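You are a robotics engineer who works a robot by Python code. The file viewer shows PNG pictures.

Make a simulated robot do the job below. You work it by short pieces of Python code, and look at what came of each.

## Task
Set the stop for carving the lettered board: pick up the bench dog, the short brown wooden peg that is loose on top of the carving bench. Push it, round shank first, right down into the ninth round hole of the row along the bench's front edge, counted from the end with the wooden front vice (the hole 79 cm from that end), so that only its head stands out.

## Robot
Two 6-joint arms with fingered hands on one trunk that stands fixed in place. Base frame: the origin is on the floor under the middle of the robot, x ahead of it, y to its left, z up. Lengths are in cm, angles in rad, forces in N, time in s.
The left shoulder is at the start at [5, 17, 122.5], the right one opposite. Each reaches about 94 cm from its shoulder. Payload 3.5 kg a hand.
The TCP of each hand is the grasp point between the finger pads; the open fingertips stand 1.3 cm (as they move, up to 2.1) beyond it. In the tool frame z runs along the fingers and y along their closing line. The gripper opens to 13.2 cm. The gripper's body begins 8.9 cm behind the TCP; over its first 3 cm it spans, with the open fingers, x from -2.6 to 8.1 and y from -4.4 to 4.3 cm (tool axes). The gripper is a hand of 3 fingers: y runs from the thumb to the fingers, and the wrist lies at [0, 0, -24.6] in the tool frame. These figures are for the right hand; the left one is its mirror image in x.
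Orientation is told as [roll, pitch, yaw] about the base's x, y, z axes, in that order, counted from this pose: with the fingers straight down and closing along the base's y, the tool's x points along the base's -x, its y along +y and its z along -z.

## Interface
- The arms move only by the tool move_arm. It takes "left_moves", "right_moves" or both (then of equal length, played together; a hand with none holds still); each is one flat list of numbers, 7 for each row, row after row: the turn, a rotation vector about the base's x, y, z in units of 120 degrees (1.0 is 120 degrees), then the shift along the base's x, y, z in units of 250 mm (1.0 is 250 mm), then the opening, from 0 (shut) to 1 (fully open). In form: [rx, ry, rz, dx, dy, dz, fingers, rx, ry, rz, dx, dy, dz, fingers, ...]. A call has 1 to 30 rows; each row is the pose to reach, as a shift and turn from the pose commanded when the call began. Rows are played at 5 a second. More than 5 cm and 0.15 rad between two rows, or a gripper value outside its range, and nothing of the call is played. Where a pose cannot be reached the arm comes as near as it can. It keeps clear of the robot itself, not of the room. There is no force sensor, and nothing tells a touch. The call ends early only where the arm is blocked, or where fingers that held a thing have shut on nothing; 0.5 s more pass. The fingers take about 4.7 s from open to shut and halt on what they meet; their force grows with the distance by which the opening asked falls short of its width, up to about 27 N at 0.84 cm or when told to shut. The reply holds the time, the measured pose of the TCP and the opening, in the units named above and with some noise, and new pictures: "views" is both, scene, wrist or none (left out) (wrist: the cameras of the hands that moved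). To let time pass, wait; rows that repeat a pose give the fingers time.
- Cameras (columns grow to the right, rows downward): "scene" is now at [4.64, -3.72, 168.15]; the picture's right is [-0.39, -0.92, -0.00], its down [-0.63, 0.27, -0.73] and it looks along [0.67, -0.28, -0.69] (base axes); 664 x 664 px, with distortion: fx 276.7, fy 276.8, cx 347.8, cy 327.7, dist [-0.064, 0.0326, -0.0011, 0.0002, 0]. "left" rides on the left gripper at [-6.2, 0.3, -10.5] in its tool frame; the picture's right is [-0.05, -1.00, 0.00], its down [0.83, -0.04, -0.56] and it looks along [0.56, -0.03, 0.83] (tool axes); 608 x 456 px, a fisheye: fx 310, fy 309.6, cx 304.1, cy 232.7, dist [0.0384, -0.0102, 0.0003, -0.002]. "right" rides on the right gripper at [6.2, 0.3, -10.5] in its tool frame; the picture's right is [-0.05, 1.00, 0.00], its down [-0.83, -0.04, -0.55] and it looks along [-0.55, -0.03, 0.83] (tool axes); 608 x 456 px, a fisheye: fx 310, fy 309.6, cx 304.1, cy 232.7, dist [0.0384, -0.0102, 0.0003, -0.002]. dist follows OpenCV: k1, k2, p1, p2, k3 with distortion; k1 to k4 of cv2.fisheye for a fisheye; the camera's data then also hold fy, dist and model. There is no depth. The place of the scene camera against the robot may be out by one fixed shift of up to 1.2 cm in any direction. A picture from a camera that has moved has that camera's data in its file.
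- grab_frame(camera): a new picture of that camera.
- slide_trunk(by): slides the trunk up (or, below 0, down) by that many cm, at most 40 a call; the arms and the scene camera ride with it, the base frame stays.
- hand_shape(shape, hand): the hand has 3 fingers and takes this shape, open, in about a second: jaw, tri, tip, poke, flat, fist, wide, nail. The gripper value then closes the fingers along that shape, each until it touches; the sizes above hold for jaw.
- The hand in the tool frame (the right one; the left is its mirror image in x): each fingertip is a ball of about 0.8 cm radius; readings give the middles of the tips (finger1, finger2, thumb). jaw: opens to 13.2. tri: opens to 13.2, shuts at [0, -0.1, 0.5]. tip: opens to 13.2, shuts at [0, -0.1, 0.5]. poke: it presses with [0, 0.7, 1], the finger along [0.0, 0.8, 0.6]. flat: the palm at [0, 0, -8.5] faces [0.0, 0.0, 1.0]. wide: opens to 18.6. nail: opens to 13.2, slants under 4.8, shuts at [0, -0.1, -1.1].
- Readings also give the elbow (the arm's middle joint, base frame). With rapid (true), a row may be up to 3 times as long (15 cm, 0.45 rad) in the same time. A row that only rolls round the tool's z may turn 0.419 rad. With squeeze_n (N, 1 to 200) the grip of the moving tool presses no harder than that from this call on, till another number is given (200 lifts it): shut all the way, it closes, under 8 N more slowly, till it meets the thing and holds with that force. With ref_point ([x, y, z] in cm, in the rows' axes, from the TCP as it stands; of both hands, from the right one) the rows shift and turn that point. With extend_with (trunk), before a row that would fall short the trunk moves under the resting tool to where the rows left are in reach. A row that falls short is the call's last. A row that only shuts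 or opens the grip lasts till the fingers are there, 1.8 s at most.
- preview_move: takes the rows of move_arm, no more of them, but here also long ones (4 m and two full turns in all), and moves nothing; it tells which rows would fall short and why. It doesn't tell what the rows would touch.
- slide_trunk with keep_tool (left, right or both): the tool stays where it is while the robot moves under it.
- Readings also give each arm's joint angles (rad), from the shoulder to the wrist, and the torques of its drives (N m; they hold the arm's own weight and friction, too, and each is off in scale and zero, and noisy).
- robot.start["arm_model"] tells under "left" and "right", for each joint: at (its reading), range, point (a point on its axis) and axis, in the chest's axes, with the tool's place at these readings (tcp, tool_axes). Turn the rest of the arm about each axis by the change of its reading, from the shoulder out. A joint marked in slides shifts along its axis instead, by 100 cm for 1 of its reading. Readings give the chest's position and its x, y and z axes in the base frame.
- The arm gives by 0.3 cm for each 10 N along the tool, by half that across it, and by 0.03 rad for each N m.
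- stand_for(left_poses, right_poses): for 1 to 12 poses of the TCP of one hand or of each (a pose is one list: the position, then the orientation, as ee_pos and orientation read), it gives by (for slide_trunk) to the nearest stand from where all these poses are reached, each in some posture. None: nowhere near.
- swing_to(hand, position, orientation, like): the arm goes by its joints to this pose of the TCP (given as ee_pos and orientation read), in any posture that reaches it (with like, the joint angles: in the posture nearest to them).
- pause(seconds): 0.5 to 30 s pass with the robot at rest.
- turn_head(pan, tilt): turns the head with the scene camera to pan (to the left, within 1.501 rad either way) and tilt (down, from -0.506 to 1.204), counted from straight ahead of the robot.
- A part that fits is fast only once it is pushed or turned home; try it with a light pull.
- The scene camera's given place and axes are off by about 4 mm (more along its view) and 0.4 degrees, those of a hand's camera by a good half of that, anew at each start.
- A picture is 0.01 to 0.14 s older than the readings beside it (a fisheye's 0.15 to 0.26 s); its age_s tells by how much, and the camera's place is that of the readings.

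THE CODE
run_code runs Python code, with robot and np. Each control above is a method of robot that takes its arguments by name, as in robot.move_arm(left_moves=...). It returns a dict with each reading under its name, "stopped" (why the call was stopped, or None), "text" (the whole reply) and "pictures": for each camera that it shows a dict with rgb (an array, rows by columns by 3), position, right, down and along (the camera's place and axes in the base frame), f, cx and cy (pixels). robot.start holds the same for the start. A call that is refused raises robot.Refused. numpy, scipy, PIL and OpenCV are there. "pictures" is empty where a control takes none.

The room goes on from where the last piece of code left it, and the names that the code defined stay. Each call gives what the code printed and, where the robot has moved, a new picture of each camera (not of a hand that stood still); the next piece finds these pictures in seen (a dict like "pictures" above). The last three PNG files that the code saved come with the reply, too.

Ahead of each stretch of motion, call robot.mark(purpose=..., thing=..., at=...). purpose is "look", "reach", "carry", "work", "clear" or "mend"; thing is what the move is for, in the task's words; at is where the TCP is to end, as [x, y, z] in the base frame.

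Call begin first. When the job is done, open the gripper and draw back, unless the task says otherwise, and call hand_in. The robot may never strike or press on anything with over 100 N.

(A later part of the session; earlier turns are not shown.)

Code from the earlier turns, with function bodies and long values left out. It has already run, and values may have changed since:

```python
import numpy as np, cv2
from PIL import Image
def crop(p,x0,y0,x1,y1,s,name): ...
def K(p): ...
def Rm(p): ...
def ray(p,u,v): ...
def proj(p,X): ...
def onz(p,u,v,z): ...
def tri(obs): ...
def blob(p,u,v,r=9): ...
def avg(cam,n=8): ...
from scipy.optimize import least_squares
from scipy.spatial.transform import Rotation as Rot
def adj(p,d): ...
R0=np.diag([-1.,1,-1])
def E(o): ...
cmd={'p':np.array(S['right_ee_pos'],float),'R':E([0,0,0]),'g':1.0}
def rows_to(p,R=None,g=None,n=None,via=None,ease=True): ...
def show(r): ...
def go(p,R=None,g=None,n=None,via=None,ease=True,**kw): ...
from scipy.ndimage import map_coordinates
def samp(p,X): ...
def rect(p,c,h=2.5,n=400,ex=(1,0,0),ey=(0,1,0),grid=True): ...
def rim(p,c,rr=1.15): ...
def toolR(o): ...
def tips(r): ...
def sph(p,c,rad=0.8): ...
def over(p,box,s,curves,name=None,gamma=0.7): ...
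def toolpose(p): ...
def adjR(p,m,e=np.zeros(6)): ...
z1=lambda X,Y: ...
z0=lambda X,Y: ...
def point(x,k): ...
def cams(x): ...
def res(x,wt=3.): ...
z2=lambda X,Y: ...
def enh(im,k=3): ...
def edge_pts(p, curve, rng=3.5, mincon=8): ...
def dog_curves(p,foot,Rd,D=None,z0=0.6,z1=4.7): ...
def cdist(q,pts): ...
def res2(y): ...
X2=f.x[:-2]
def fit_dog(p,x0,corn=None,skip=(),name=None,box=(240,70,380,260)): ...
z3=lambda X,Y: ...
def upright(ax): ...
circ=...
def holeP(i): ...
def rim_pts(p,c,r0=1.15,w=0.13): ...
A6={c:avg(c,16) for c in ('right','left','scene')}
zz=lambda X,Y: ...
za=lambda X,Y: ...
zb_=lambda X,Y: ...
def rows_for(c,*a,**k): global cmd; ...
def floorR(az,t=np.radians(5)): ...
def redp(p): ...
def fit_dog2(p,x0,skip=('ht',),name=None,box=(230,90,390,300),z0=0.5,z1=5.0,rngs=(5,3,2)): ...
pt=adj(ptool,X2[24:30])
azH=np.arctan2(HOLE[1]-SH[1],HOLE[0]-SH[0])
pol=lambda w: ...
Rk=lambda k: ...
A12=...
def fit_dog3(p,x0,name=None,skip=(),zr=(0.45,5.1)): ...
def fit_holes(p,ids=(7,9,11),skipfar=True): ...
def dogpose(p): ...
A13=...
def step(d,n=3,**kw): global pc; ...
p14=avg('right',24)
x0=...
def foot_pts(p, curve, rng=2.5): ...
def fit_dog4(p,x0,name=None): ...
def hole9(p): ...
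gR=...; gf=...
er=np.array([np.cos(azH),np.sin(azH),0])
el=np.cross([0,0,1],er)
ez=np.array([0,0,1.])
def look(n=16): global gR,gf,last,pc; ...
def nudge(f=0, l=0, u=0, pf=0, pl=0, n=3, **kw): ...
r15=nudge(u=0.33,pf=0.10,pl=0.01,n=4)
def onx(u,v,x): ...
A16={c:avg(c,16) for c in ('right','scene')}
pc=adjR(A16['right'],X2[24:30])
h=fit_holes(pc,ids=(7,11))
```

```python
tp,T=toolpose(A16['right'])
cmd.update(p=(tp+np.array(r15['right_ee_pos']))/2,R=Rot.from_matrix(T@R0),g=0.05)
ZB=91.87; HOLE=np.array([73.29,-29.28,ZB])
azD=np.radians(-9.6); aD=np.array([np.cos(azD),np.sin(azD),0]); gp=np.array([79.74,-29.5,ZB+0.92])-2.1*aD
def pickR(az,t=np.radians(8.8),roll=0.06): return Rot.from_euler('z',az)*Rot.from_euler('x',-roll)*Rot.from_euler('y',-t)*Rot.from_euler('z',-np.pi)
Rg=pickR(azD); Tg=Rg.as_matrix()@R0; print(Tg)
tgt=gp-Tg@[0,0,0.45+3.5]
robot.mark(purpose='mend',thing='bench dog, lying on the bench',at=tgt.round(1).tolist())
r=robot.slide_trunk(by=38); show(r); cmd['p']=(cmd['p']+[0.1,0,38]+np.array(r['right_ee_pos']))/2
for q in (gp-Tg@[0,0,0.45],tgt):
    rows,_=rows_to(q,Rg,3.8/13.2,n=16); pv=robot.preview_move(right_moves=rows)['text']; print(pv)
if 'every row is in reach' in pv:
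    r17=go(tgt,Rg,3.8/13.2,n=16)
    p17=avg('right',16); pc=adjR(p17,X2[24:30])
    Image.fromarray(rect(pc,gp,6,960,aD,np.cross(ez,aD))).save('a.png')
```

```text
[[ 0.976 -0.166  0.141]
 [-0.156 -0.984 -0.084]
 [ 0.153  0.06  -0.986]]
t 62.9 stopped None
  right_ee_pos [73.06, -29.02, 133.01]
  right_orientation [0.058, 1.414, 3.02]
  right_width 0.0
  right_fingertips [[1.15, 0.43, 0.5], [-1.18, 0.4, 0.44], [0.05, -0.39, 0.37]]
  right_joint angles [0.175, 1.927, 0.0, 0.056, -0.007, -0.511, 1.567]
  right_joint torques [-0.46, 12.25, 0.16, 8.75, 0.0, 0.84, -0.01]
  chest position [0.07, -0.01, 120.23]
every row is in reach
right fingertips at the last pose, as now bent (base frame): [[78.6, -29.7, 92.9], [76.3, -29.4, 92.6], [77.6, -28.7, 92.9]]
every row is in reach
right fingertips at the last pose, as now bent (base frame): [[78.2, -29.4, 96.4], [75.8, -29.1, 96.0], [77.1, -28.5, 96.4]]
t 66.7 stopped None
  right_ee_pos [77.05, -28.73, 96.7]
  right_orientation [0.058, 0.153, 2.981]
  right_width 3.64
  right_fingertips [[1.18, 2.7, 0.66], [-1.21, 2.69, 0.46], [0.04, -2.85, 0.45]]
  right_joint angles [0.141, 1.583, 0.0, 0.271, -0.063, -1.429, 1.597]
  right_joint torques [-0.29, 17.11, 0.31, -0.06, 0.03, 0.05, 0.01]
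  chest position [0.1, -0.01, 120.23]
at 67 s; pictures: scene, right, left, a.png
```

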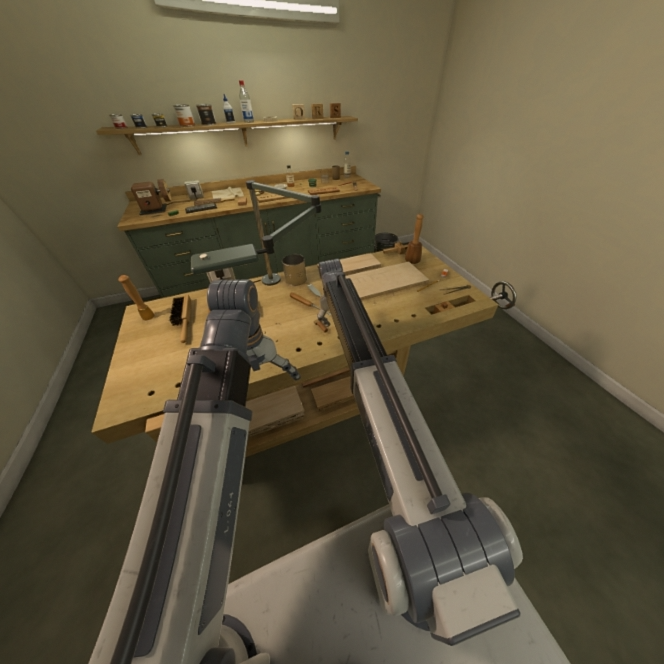

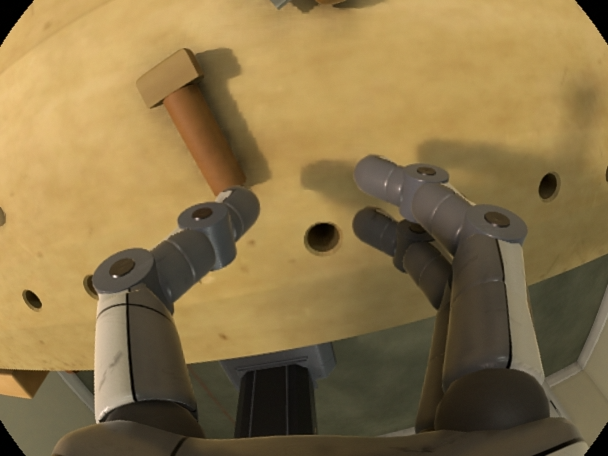

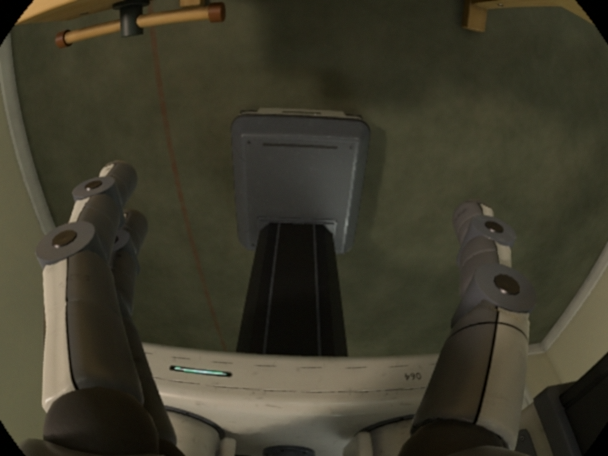

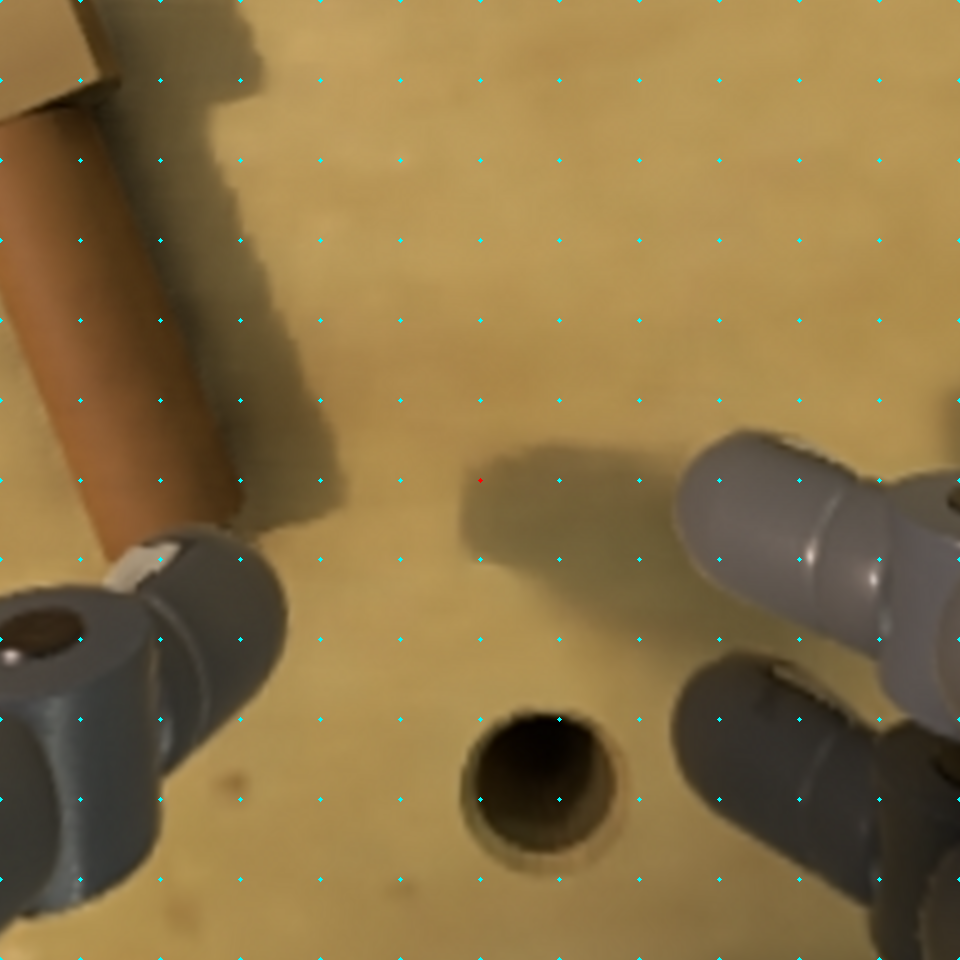

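```python
bD=np.cross(ez,aD); az0=np.radians(12.5); a=np.array([np.cos(az0),np.sin(az0),0]); b=np.cross(ez,a)
x17,ft,Rd=fit_dog(pc,np.r_[gp-0.55*aD+3.87*bD,Rot.from_matrix(np.c_[[0,0,-1],b,a]).as_rotvec()],skip=('foot',),name='a.png',box=(120,35,270,215))
tp,T=toolpose(p17); print(tp, fit_holes(pc,ids=(7,11)))
g0=gp+2.5*aD+5.1*bD
Image.fromarray(rect(pc,g0,5,900,a,b)).save('b.png')
for t,ro in ((12,.13),(12.5,.13),(13,.13),(14,.13),(12,.2),(11,.2)):
    Rg=pickR(az0,np.radians(t),ro); q=g0-Rg.as_matrix()@R0@[0,0,.4]
    print(t,ro,robot.preview_move(right_moves=rows_to(q,Rg,n=8)[0])['text'][:110])
```

```text
cost 33.5 foot [ 77.661 -25.357  92.902] axis [0.98  0.192 0.058] ex [ 0.1   -0.219 -0.971] sd [0.013 0.029 0.082 0.007 0.007 0.008]
[ 77.024 -28.917  96.497] [ 73.207 -29.355  91.83 ]
12 0.13 right hand would fall short: row 6, 7, 8 (row 6: joint 3 at its end (1 is at the shoulder); short by 1.0 cm an
12.5 0.13 right hand would fall short: row 7, 8 (row 7: joint 3 at its end (1 is at the shoulder); short by 0.9 cm and 0
13 0.13 every row is in reach
right fingertips at the last pose, as now bent (base frame): [[82.6, -26.9, 93.2], [80.3
14 0.13 every row is in reach
right fingertips at the last pose, as now bent (base frame): [[82.6, -26.9, 93.2], [80.3
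12 0.2 every row is in reach
right fingertips at the last pose, as now bent (base frame): [[82.6, -26.8, 93.4], [80.3
11 0.2 right hand would fall short: row 7, 8 (row 7: joint 3 at its end (1 is at the shoulder); short by 0.9 cm and 0
at 67 s; pictures: scene, a.png, b.png
```

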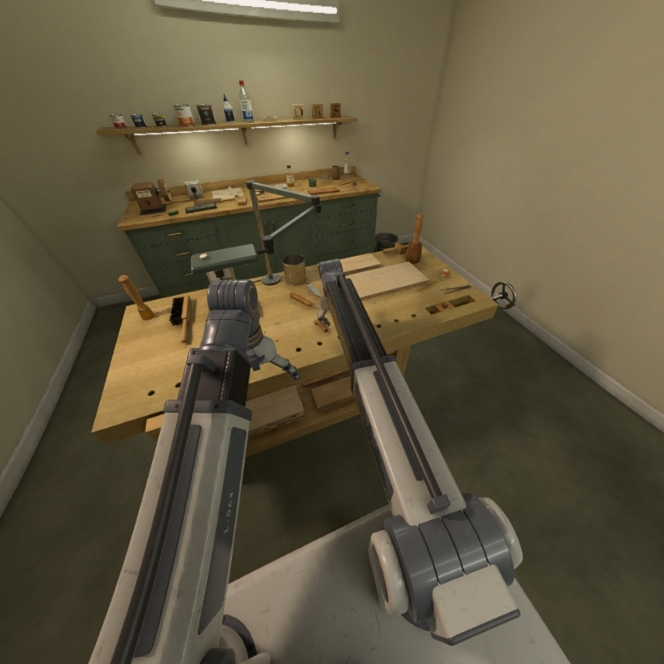

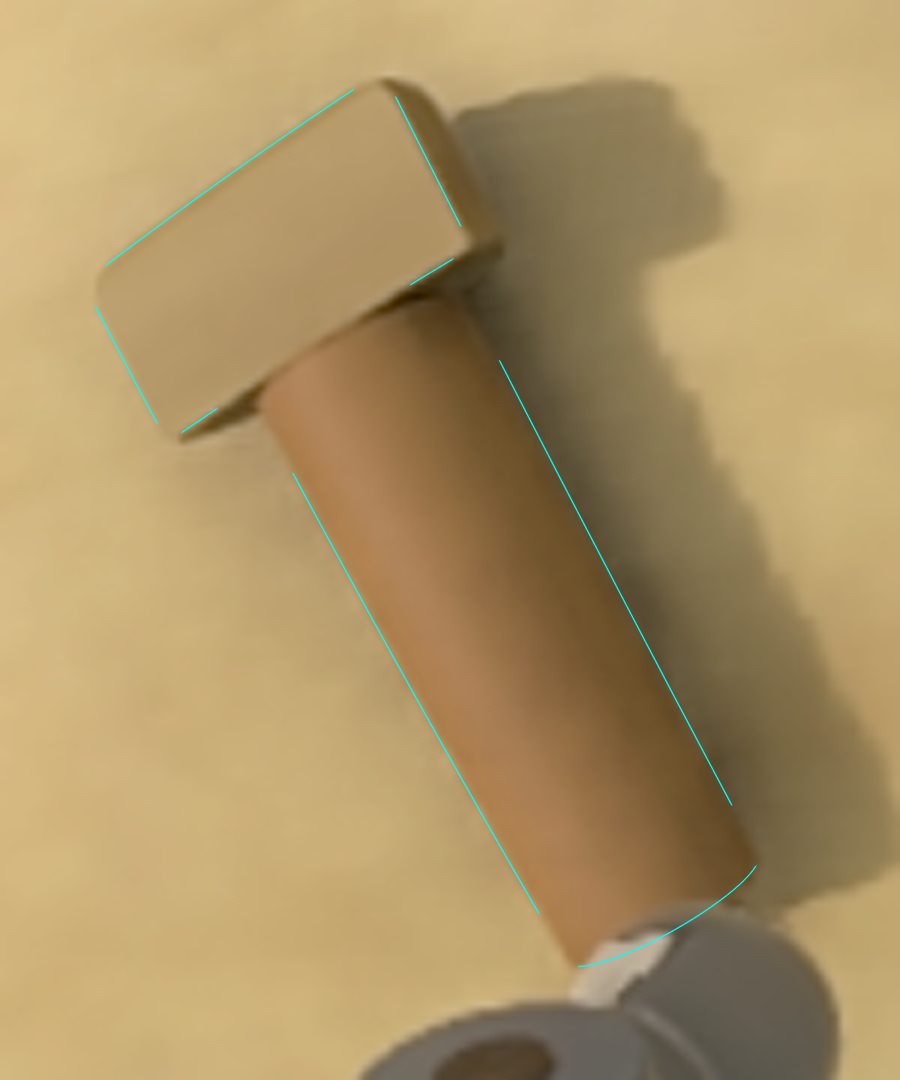

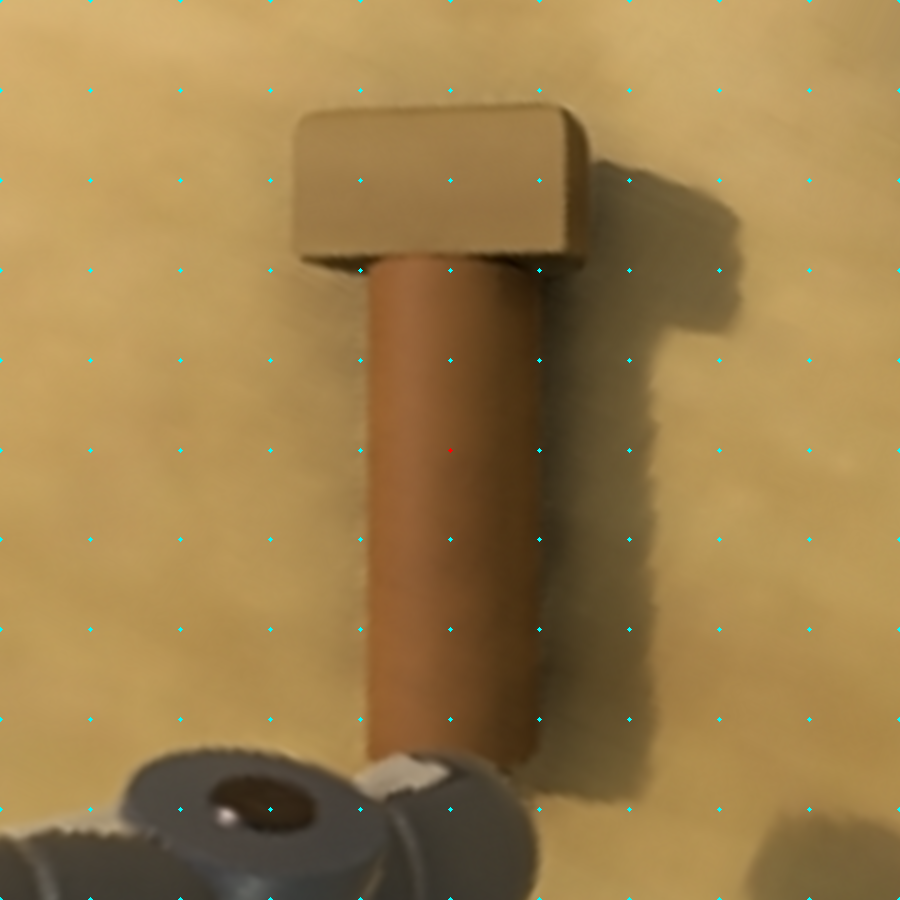

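```python
gp=g0-0.04*b-0.15*a
Rg=pickR(az0,np.radians(15),0.11); Tg=Rg.as_matrix()@R0
tgt=np.r_[gp[:2],91.83+1.22]-Tg@[0,-0.06,0.45]
d=tgt-tp; print(d)
kw=dict(n=10,via=cmd['p']+d-3.8*Tg[:,2])
pv=robot.preview_move(right_moves=rows_to(cmd['p']+d,Rg,3.3/13.2,**kw)[0])['text']; print(pv)
if 'every row is in reach' in pv:
    robot.mark(purpose='mend',thing='bench dog, lying on the bench',at=tgt.round(1).tolist())
    r18=go(cmd['p']+d,Rg,3.3/13.2,**kw)
    p18=avg('right',12); pc=adjR(p18,X2[24:30]); tp,T=toolpose(p18); h=fit_holes(pc,ids=(7,11)); print(tp,h)
    print([(tp+T@c_-[*gp[:2],h[2]])@np.c_[a,b,ez] for c_ in r18['right_fingertips']])
    Image.fromarray(rect(pc,np.r_[gp[:2],h[2]+.92],5,900,a,b)).save('a.png')
```

```text
[ 3.712  4.27  -3.008]
every row is in reach
right fingertips at the last pose, as now bent (base frame): [[82.6, -26.9, 93.7], [80.3, -27.5, 93.2], [80.2, -21.9, 93.0]]
t 69.4 stopped None
  right_ee_pos [80.76, -24.47, 93.78]
  right_orientation [0.11, 0.264, -2.898]
  right_width 3.31
  right_fingertips [[1.26, 2.51, 0.59], [-1.23, 2.56, 0.53], [0.01, -2.59, 0.42]]
  right_joint angles [0.093, 1.531, 0.0, 0.271, -0.019, -1.246, 1.253]
  right_joint torques [-0.98, 16.08, 0.1, -0.37, -0.02, 0.14, -0.04]
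  chest position [0.08, -0.01, 120.23]
[ 80.692 -24.612  93.687] [ 73.036 -29.363  91.717]
[array([ 1.207, -2.497,  1.993]), array([-1.212, -2.597,  1.408]), array([-0.02 ,  2.564,  1.299])]
at 69 s; pictures: scene, right, a.png
```

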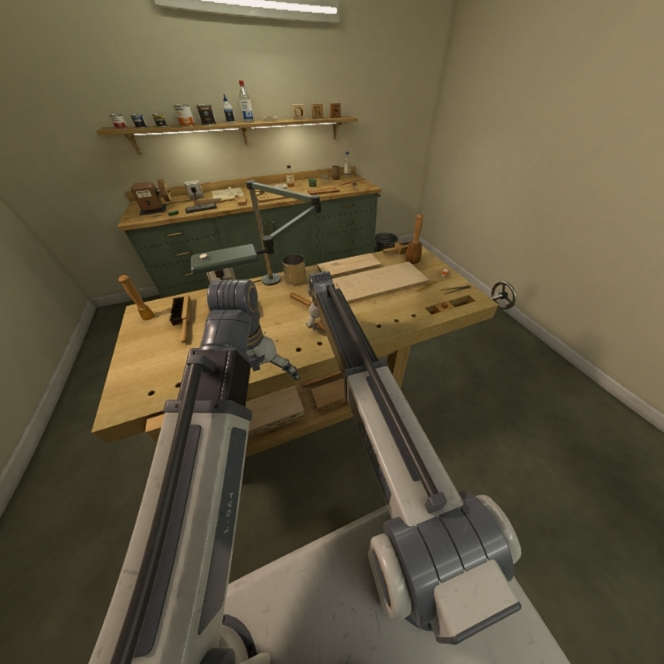

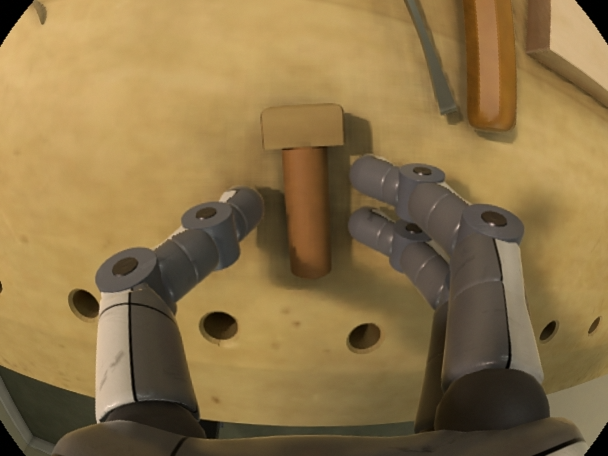

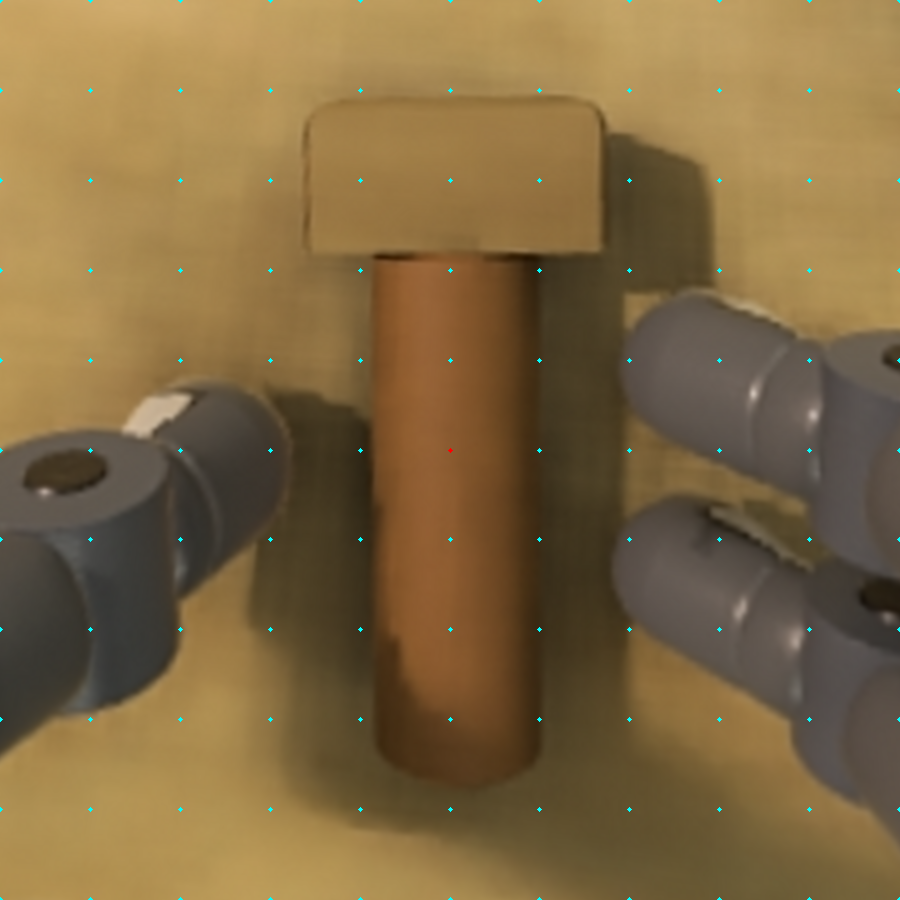

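```python
robot.mark(purpose='mend',thing='bench dog, lying on the bench',at=[72.8,-25.2,93.1])
d=np.array([0,0,-0.55]); rows=[]
for s,g in ((0.4,2.9/13.2),(.75,2.5/13.2),(1,0.0)): rows+=[0,0,0,*(d*s/25).tolist(),g]
r=robot.move_arm(right_moves=rows,squeeze_n=6); cmd['p']=cmd['p']+d; cmd['g']=0.0; show(r); r19=r
p19=avg('right',12); pc=adjR(p19,X2[24:30]); tp,T=toolpose(p19); h=fit_holes(pc,ids=(7,8,11)); print(tp,h)
print([(tp+T@c_-[*gp[:2],h[2]])@np.c_[a,b,ez] for c_ in r['right_fingertips']])
ftips=np.array(r['right_fingertips'])
if 1.5<r['right_width']<2.4 and abs(ftips[0,1]-ftips[1,1])<0.4:
    cT=np.array([0,0,ftips[:,2]@[.25,.25,.5]]); c0=tp+T@cT; print('centre height',c0[2]-h[2])
    azE=np.radians(-7); Rn=pickR(azE,np.radians(-3),0.05); c1=np.array([h[0]-0.6,h[1]+4.05,h[2]+0.97])
    rv=(Rn*cmd['R'].inv()).as_rotvec(); rows=[]; n=13
    for i in range(1,n+1):
        t=i/n; s=t*t*(3-2*t); d=s*(c1-c0)+Rot.from_rotvec(rv*s).apply(tp-c0)-(tp-c0)
        rows+=(rv*s/np.radians(120)).tolist()+(d/25).tolist()+[0.0]
    pv=robot.preview_move(right_moves=rows)['text']; print(pv)
    if 'every row is in reach' in pv:
        r=robot.move_arm(right_moves=rows); cmd.update(p=cmd['p']+d,R=Rn); show(r); r20=r
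        p20=avg('right',16); pc=adjR(p20,X2[24:30]); tp,T=toolpose(p20)
        over(pc,(210,90,410,290),5,[sph(pc,tp+T@c_) for c_ in r['right_fingertips']],'a.png');
```

```text
t 70.4 stopped None
  right_ee_pos [80.71, -24.34, 93.58]
  right_orientation [0.104, 0.265, -2.898]
  right_width 2.61
  right_fingertips [[1.13, 1.7, 0.34], [-1.13, 1.83, 0.45], [-0.02, -1.74, 0.18]]
  right_joint angles [0.093, 1.525, 0.0, 0.271, -0.014, -1.241, 1.251]
  right_joint torques [2.1, 11.06, 0.27, -0.29, -0.95, -0.16, -0.09]
  chest position [0.0, 0.07, 120.27]
[ 80.588 -24.425  93.47 ] [ 73.253 -29.239  91.795]
[array([ 0.963, -1.461,  1.814]), array([-1.189, -1.656,  1.131]), array([-0.182,  1.95 ,  1.324])]
at 71 s; pictures: scene, right
```

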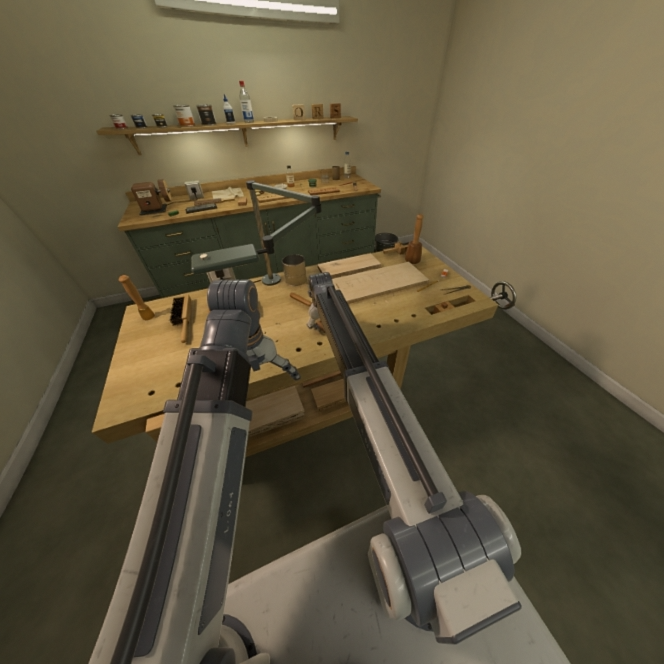

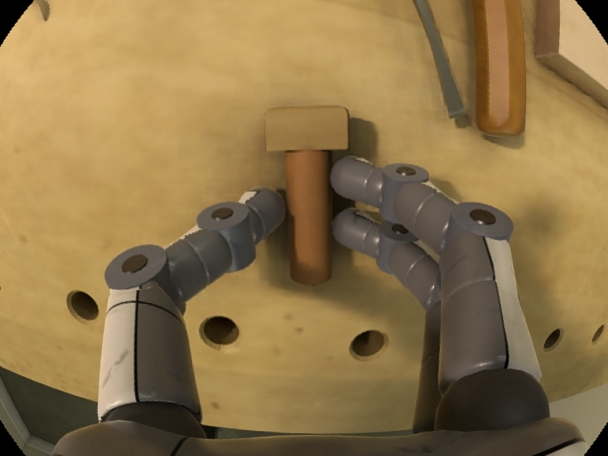

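```python
over(pc,(210,90,410,300),5,[sph(pc,tp+T@c_) for c_ in r19['right_fingertips']],'a.png')
over(pc,(230,150,380,260),8,[],'b.png')
over(A6['left'],(515,30,608,110),12,[],'c.png');
```

```text
at 71 s; pictures: a.png, b.png, c.png
```

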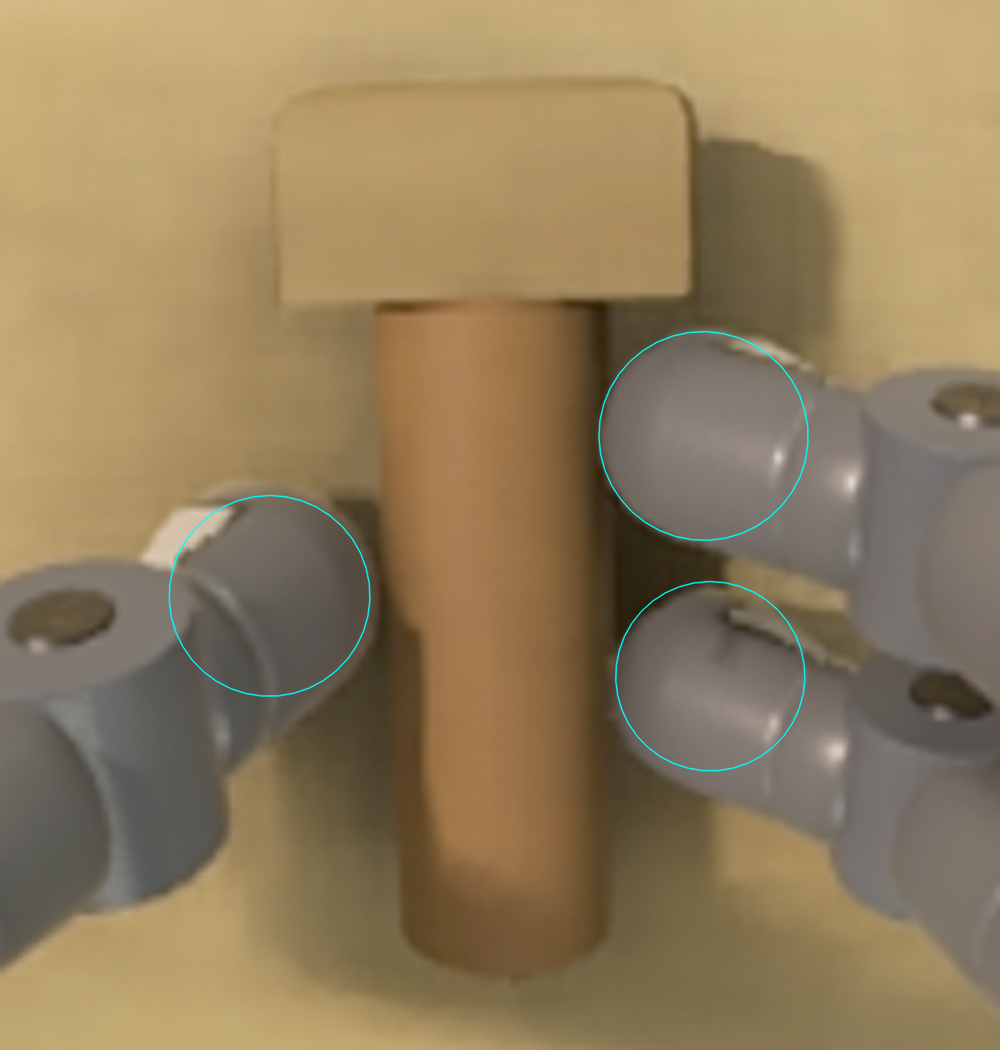

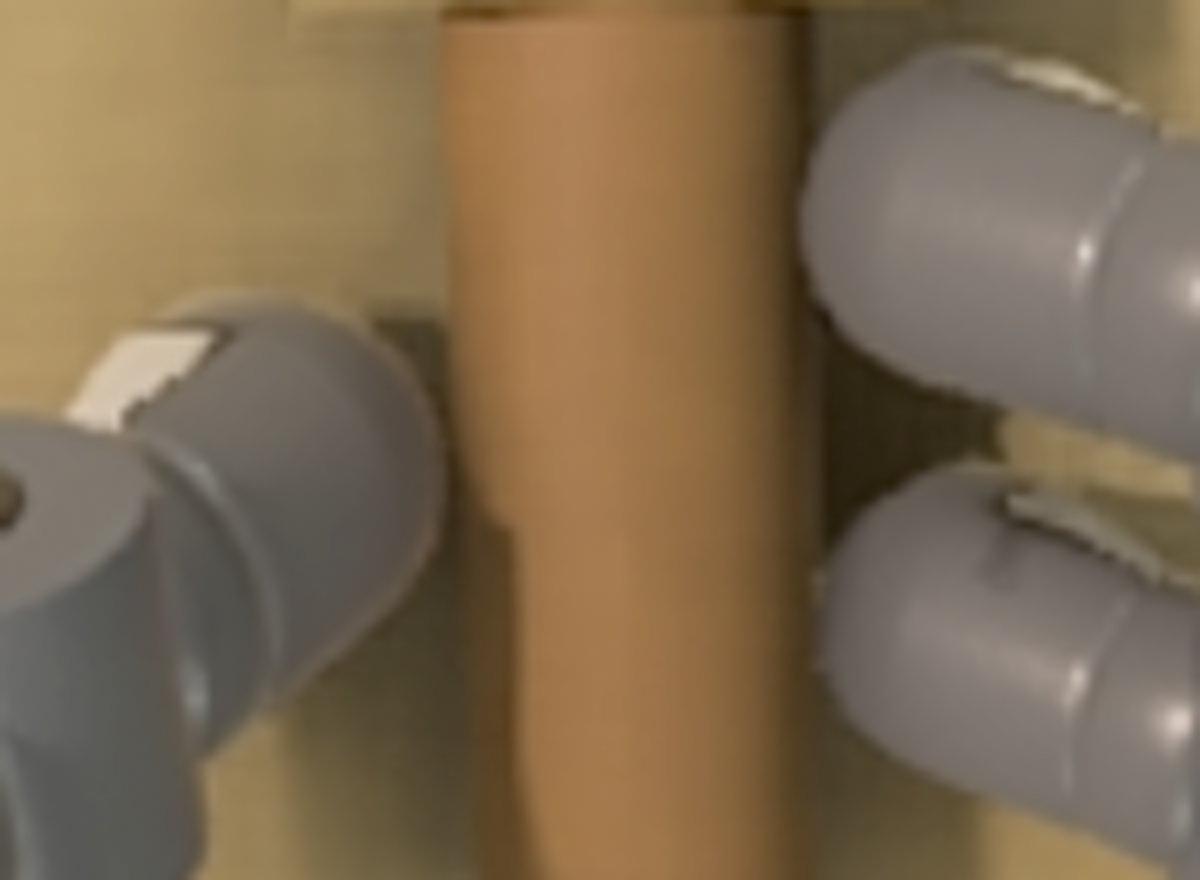

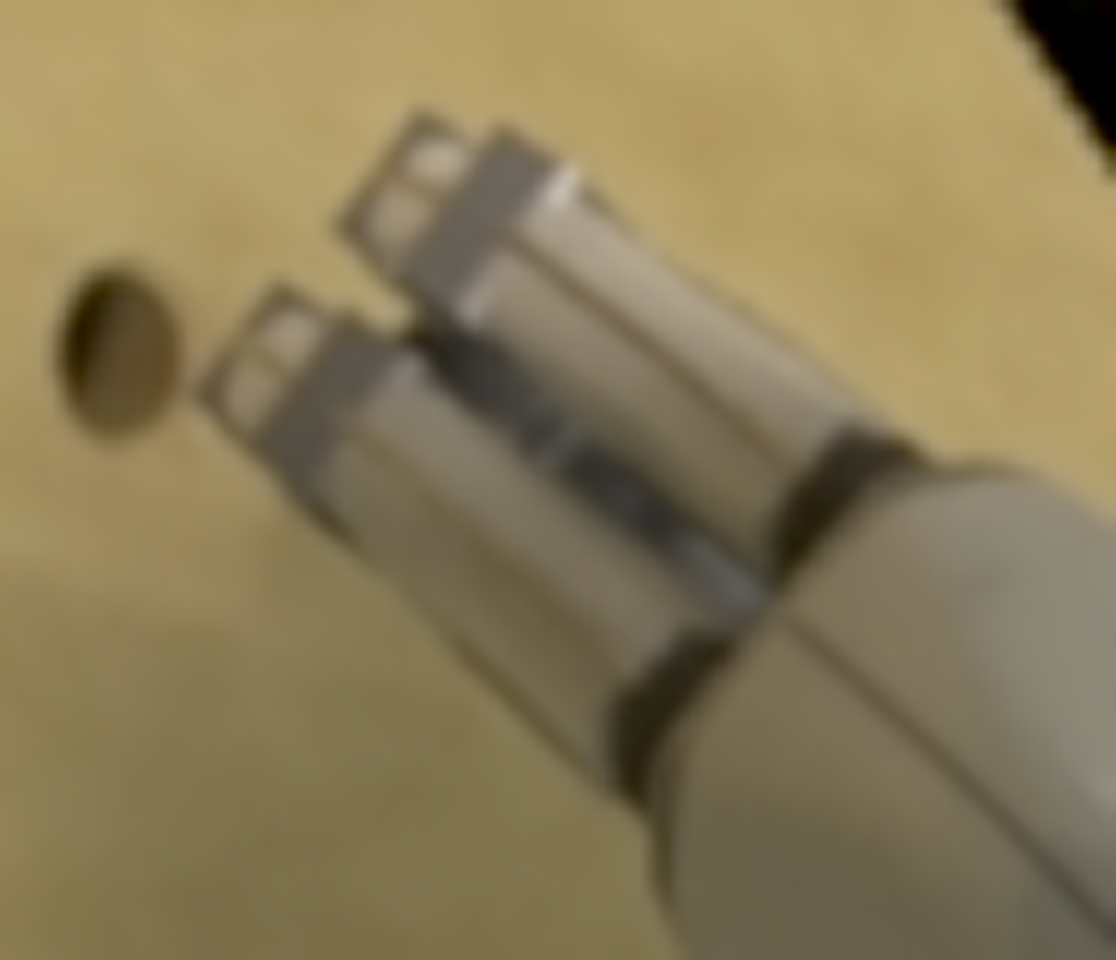

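```python
cT=np.array([0,-1.6,0.3]); c0=tp+T@cT
azE=np.radians(-7); Rn=pickR(azE,np.radians(-3),0.01); Tn=Rn.as_matrix()@R0
c1=np.r_[(h+[-0.5,4.05,0]+Tn@[0,-1.6,0])[:2],c0[2]]
rv=(Rn*cmd['R'].inv()).as_rotvec(); up=np.array([0,0,0.31])
rows=sum([[0,0,0,0,0,up[2]*s/25,0.0] for s in (.6,.95,1)],[]); n=14
for i in range(1,n+1):
    t=i/n; s=t*t*(3-2*t); d=up+s*(c1-c0)+Rot.from_rotvec(rv*s).apply(tp-c0)-(tp-c0)
    rows+=(rv*s/np.radians(120)).tolist()+(d/25).tolist()+[0.0]
pv=robot.preview_move(right_moves=rows)['text']; print(pv)
if 'every row is in reach' in pv:
    robot.mark(purpose='mend',thing='bench dog, lying on the bench',at=(cmd['p']+d).round(1).tolist())
    r=robot.move_arm(right_moves=rows); cmd.update(p=cmd['p']+d,R=Rn); show(r); r20=r
    p20=avg('right',16); pc=adjR(p20,X2[24:30]); tp,T=toolpose(p20)
    over(pc,(210,90,410,300),5,[sph(pc,tp+T@c_) for c_ in r['right_fingertips']],'a.png');
```

```text
every row is in reach
right fingertips at the last pose, as now bent (base frame): [[73.8, -27.1, 92.8], [71.4, -26.9, 93.0], [73.1, -23.6, 93.1]]
t 74.5 stopped None
  right_ee_pos [72.85, -25.45, 93.34]
  right_orientation [0.012, -0.051, 3.018]
  right_width 1.91
  right_fingertips [[1.15, 1.46, 0.38], [-1.19, 1.59, 0.54], [-0.05, -1.65, 0.28]]
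  right_joint angles [0.117, 1.539, 0.0, 0.276, -0.012, -1.588, 1.578]
  right_joint torques [-0.46, 15.14, 0.16, -0.81, -0.08, -0.21, -0.05]
  chest position [0.06, -0.11, 120.19]
at 74 s; pictures: scene, right, a.png
```

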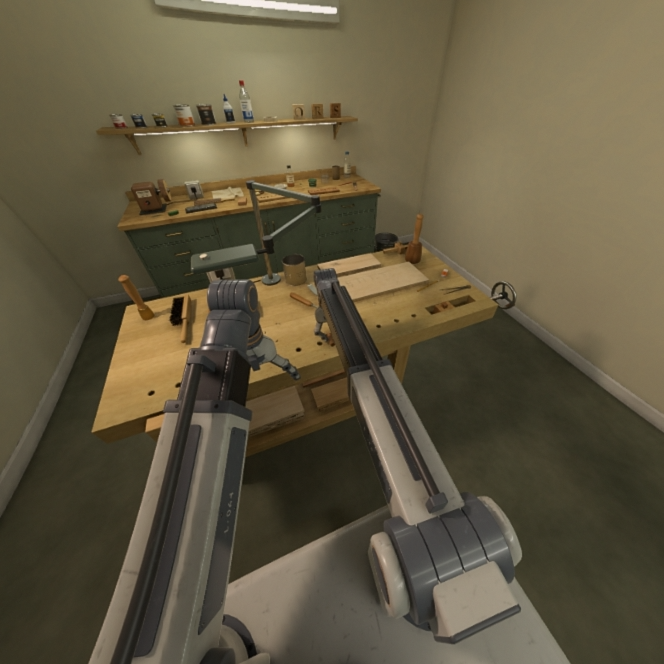

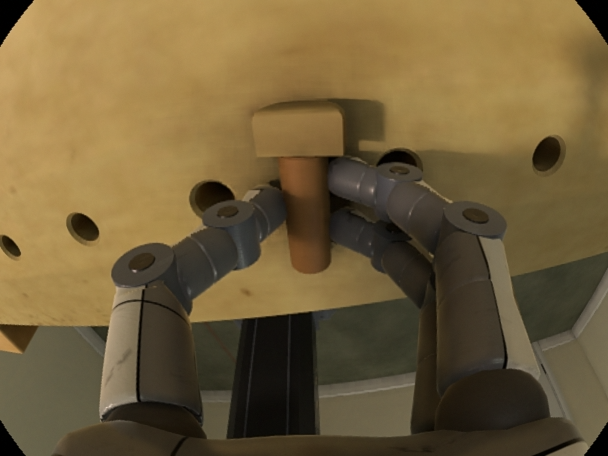

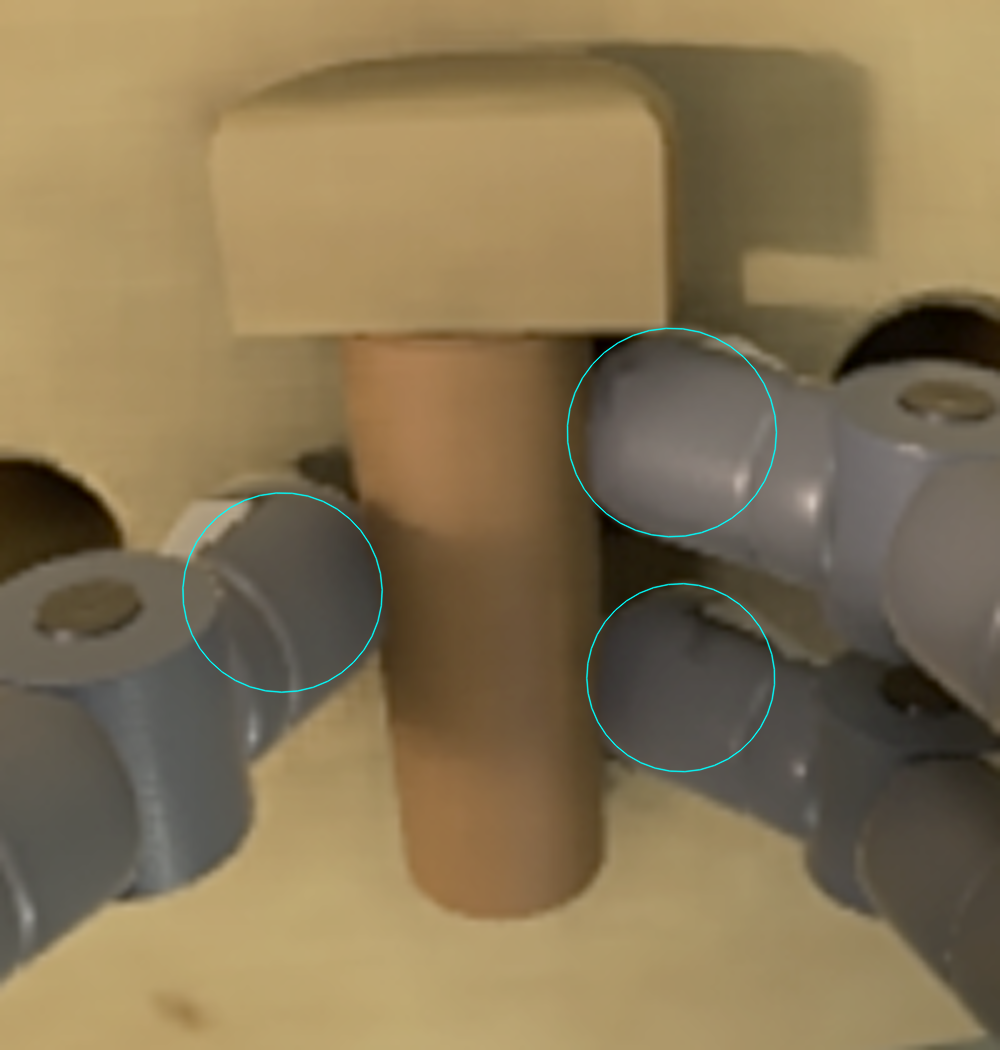

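```python
h=fit_holes(pc,ids=(7,11)); print(h)
x0=np.r_[tp+T@[-3.28,0.02,0.75],Rot.from_matrix(T@np.c_[[0.06,0,1],[0,-1,0],[1,0,-0.06]]).as_rotvec()]
zq=lambda X,Y:np.array([210+(X+.5)/5-.5,90+(Y+.5)/5-.5])
x_,ft,Rd=fit_dog(pc,x0,{(-1,0):zq(664,328),(1,0):zq(238,333)},skip=('ht','s1','s2'))
x_,ft,Rd=fit_dog3(pc,np.r_[x0[:3],(Rot.from_rotvec(T@[0,0,-0.025])*Rot.from_rotvec(T@[-0.08,0,0])*Rot.from_rotvec(x0[3:])).as_rotvec()],'a.png',skip=('ht',))
gf,gR=T.T@(ft-tp),T.T@Rd; print('tool',gf,gR[:,2],gR[:,0],'foot height',ft[2]-h[2])
a=np.array([np.cos(azE),np.sin(azE),0]); b=np.cross(ez,a)
cc=np.r_[tp[:2],h[2]+.915]; Image.fromarray(rect(pc,cc,5,900,a,b)).save('b.png')
```

```text
Traceback (most recent call last):
  File "code47", line 2, in <module>
    h=fit_holes(pc,ids=(7,11)); print(h)
  File "code35", line 10, in fit_holes
    q=rim_pts(p,holeP(i)+d,1.14,w)
  File "code19", line 8, in rim_pts
    return proj(p,X[np.arange(60),k+10][ok])
  File "code2", line 11, in proj
    if p['model']=='fisheye': r=cv2.fisheye.projectPoints(c[None],np.zeros(3),np.zeros(3),K(p),np.array(p['dist'],float))[0][0]
                                ~~~~~~~~~~~~~~~~~~~~~~~~~~~~~~~~~~~~~~~~~~~~~~~~~~~~~~~~~~~~~~~~~~~~~~~~~~~~~~~~~~~~~~~~~~~~^^^
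TypeError: 'NoneType' object is not subscriptable
at 74 s; pictures: none, as the robot has not moved
```

```python
print(tp)
Image.fromarray(np.vstack([np.hstack([rect(pc,holeP(i)+[0,0,dz],2,240) for i in (6,7,8,9,10)]) for dz in (0.15,0,-.15)])).save('c.png')
x0=np.r_[tp+T@[-3.28,0.02,0.75],Rot.from_matrix(T@np.c_[[0.06,0,1],[0,-1,0],[1,0,-0.06]]).as_rotvec()]
zq=lambda X,Y:np.array([210+(X+.5)/5-.5,90+(Y+.5)/5-.5])
x_,ft,Rd=fit_dog3(pc,np.r_[x0[:3],(Rot.from_rotvec(T@[0,0,-0.025])*Rot.from_rotvec(T@[-0.08,0,0])*Rot.from_rotvec(x0[3:])).as_rotvec()],'a.png',skip=('ht',))
gf,gR=T.T@(ft-tp),T.T@Rd; print('tool',gf,gR[:,2],gR[:,0])
a=np.array([np.cos(azE),np.sin(azE),0]); b=np.cross(ez,a)
cc=np.r_[tp[:2],ZB+.915]; Image.fromarray(rect(pc,cc,5,900,a,b)).save('b.png')
```

```text
[ 73.021 -25.254  93.27 ]
{'s1': -0.58, 's2': 0.37, 'foot': 0.06, 'hb1': 0.06, 'hb2': -0.03, 'h1': -0.08, 'h2': 0.05}
cost 16.9 foot [ 69.801 -24.899  92.822] axis [ 0.994 -0.099 -0.037]
tool [-3.212  0.037  0.615] [ 1.    -0.024 -0.015] [0.019 0.176 0.984]
at 74 s; pictures: c.png, a.png, b.png
```

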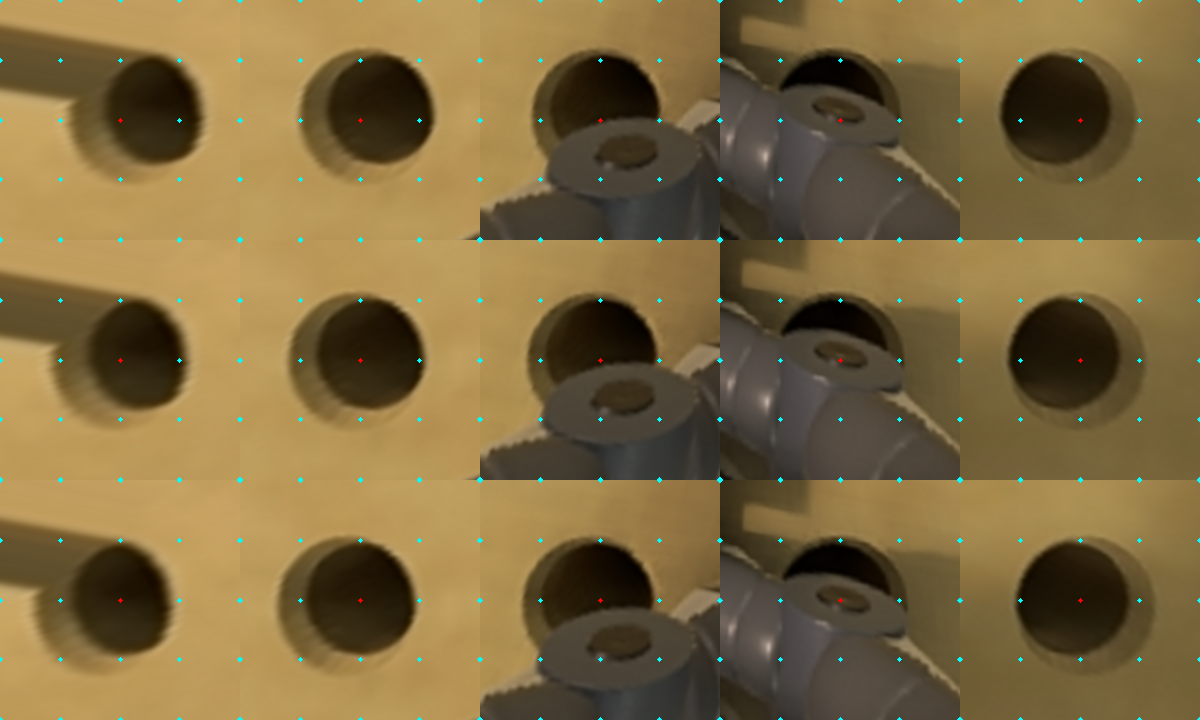

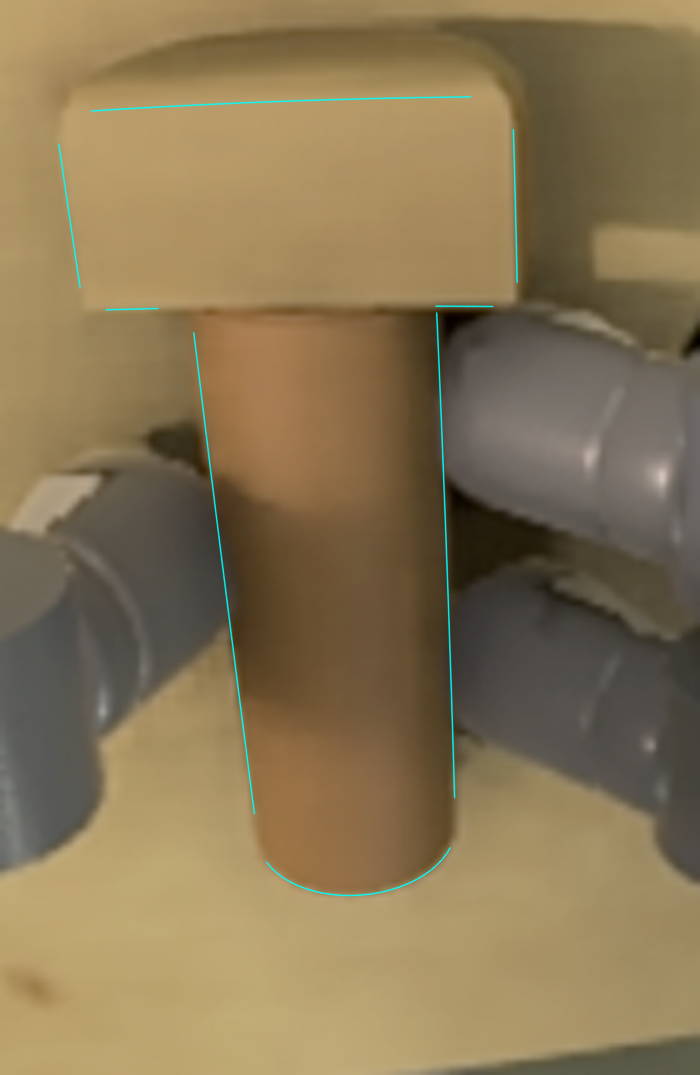

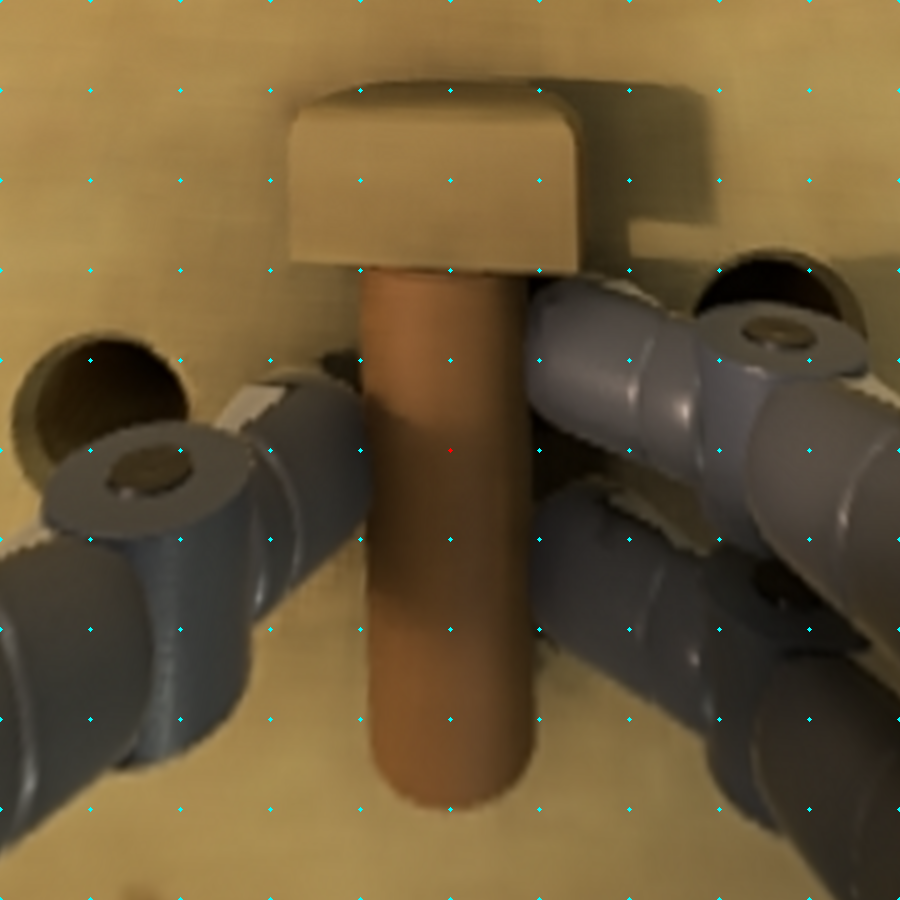

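```python
gax=np.array([0.9985,-0.022,-0.048]); gax/=np.linalg.norm(gax); gft=np.array([-3.26,0.04,0.67])
azS=np.radians(20)
Rend=Rot.from_euler('z',azS)*Rot.from_euler('y',-np.pi/2)*Rot.from_euler('z',-np.pi)
Rend=Rot.from_rotvec(upright(Rend.as_matrix()@R0@gax))*Rend
f0=cmd['p']+cmd['R'].as_matrix()@R0@gft; f1=np.array([72.3,-25.25,ZB+0.55]); print(cmd['p'],f0)
B=[f0,f0+[0,0,4],f1+[0,0,3],f1]; rv=(Rend*cmd['R'].inv()).as_rotvec(); n=22; rows=[]
hp2=np.array([[x_,y_,z_] for x_,z_,w in ((-3.3,1.6,0),(-3.3,-.3,0),(3.8,1.4,1),(-2.4,-5,4.5),(-2.8,-9,4.4),(-2.8,-13.8,4.4),(-6,-18,5)) for y_ in (-w,w)]); cls=[]
for i in range(1,n+1):
    t=i/n; s=t*t*(3-2*t); q=(1-s)**3*B[0]+3*s*(1-s)**2*B[1]+3*s*s*(1-s)*B[2]+s**3*B[3]
    w=np.clip((t-.06)/.88,0,1); w=w*w*(3-2*w); R=Rot.from_rotvec(rv*w)*cmd['R']; T_=R.as_matrix()@R0; p=q-T_@gft
    W=p+hp2@T_.T; cls.append(np.hypot(np.maximum(65-W[:,0],0),np.maximum(W[:,2]-ZB,0)).min())
    rows+=(rv*w/np.radians(120)).tolist()+((p-cmd['p'])/25).tolist()+[0.0]
print(np.round(cls,1))
pv=robot.preview_move(right_moves=rows)['text']; print(pv)
if 'every row is in reach' in pv and min(cls[3:])>0.4:
    robot.mark(purpose='mend',thing='bench dog, to stand it up',at=p.round(1).tolist())
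    r=robot.move_arm(right_moves=rows); cmd.update(p=p,R=Rend); show(r); r21=r
    p21=avg('right',16); pc=adjR(p21,X2[24:30]); tp,T=toolpose(p21)
    over(pc,(210,90,410,310),5,list(dog_curves(pc,*dogpose(pc)).values()),'a.png')
    Image.fromarray(np.vstack([np.hstack([rect(pc,holeP(i)+[0,0,dz],2,200) for i in (4,5,6,7,8,10)]) for dz in (0.15,0,-.15)])).save('c.png')
```

```text
[ 72.996 -25.312  93.292] [ 69.724 -24.956  92.794]
[0.  0.1 0.6 0.9 1.3 1.7 2.  2.3 2.5 2.6 2.7 2.6 2.5 2.3 2.  1.7 1.4 1.1
 0.9 0.7 0.5 0.5]
every row is in reach
right fingertips at the last pose, as now bent (base frame): [[72.6, -26.7, 96.8], [72.6, -26.8, 94.4], [71.4, -23.8, 95.7]]
t 79.1 stopped None
  right_ee_pos [71.54, -25.44, 95.79]
  right_orientation [-0.514, 1.517, 2.974]
  right_width 1.69
  right_fingertips [[1.19, 1.57, 0.47], [-1.19, 1.59, 0.54], [0.11, -1.55, 0.35]]
  right_joint angles [0.368, 1.107, 0.0, 0.101, 1.997, -0.803, -0.592]
  right_joint torques [-0.84, 11.86, 0.15, -10.63, 0.71, -0.53, -0.04]
  chest position [0.04, -0.13, 120.19]
at 79 s; pictures: scene, right, a.png, c.png
```

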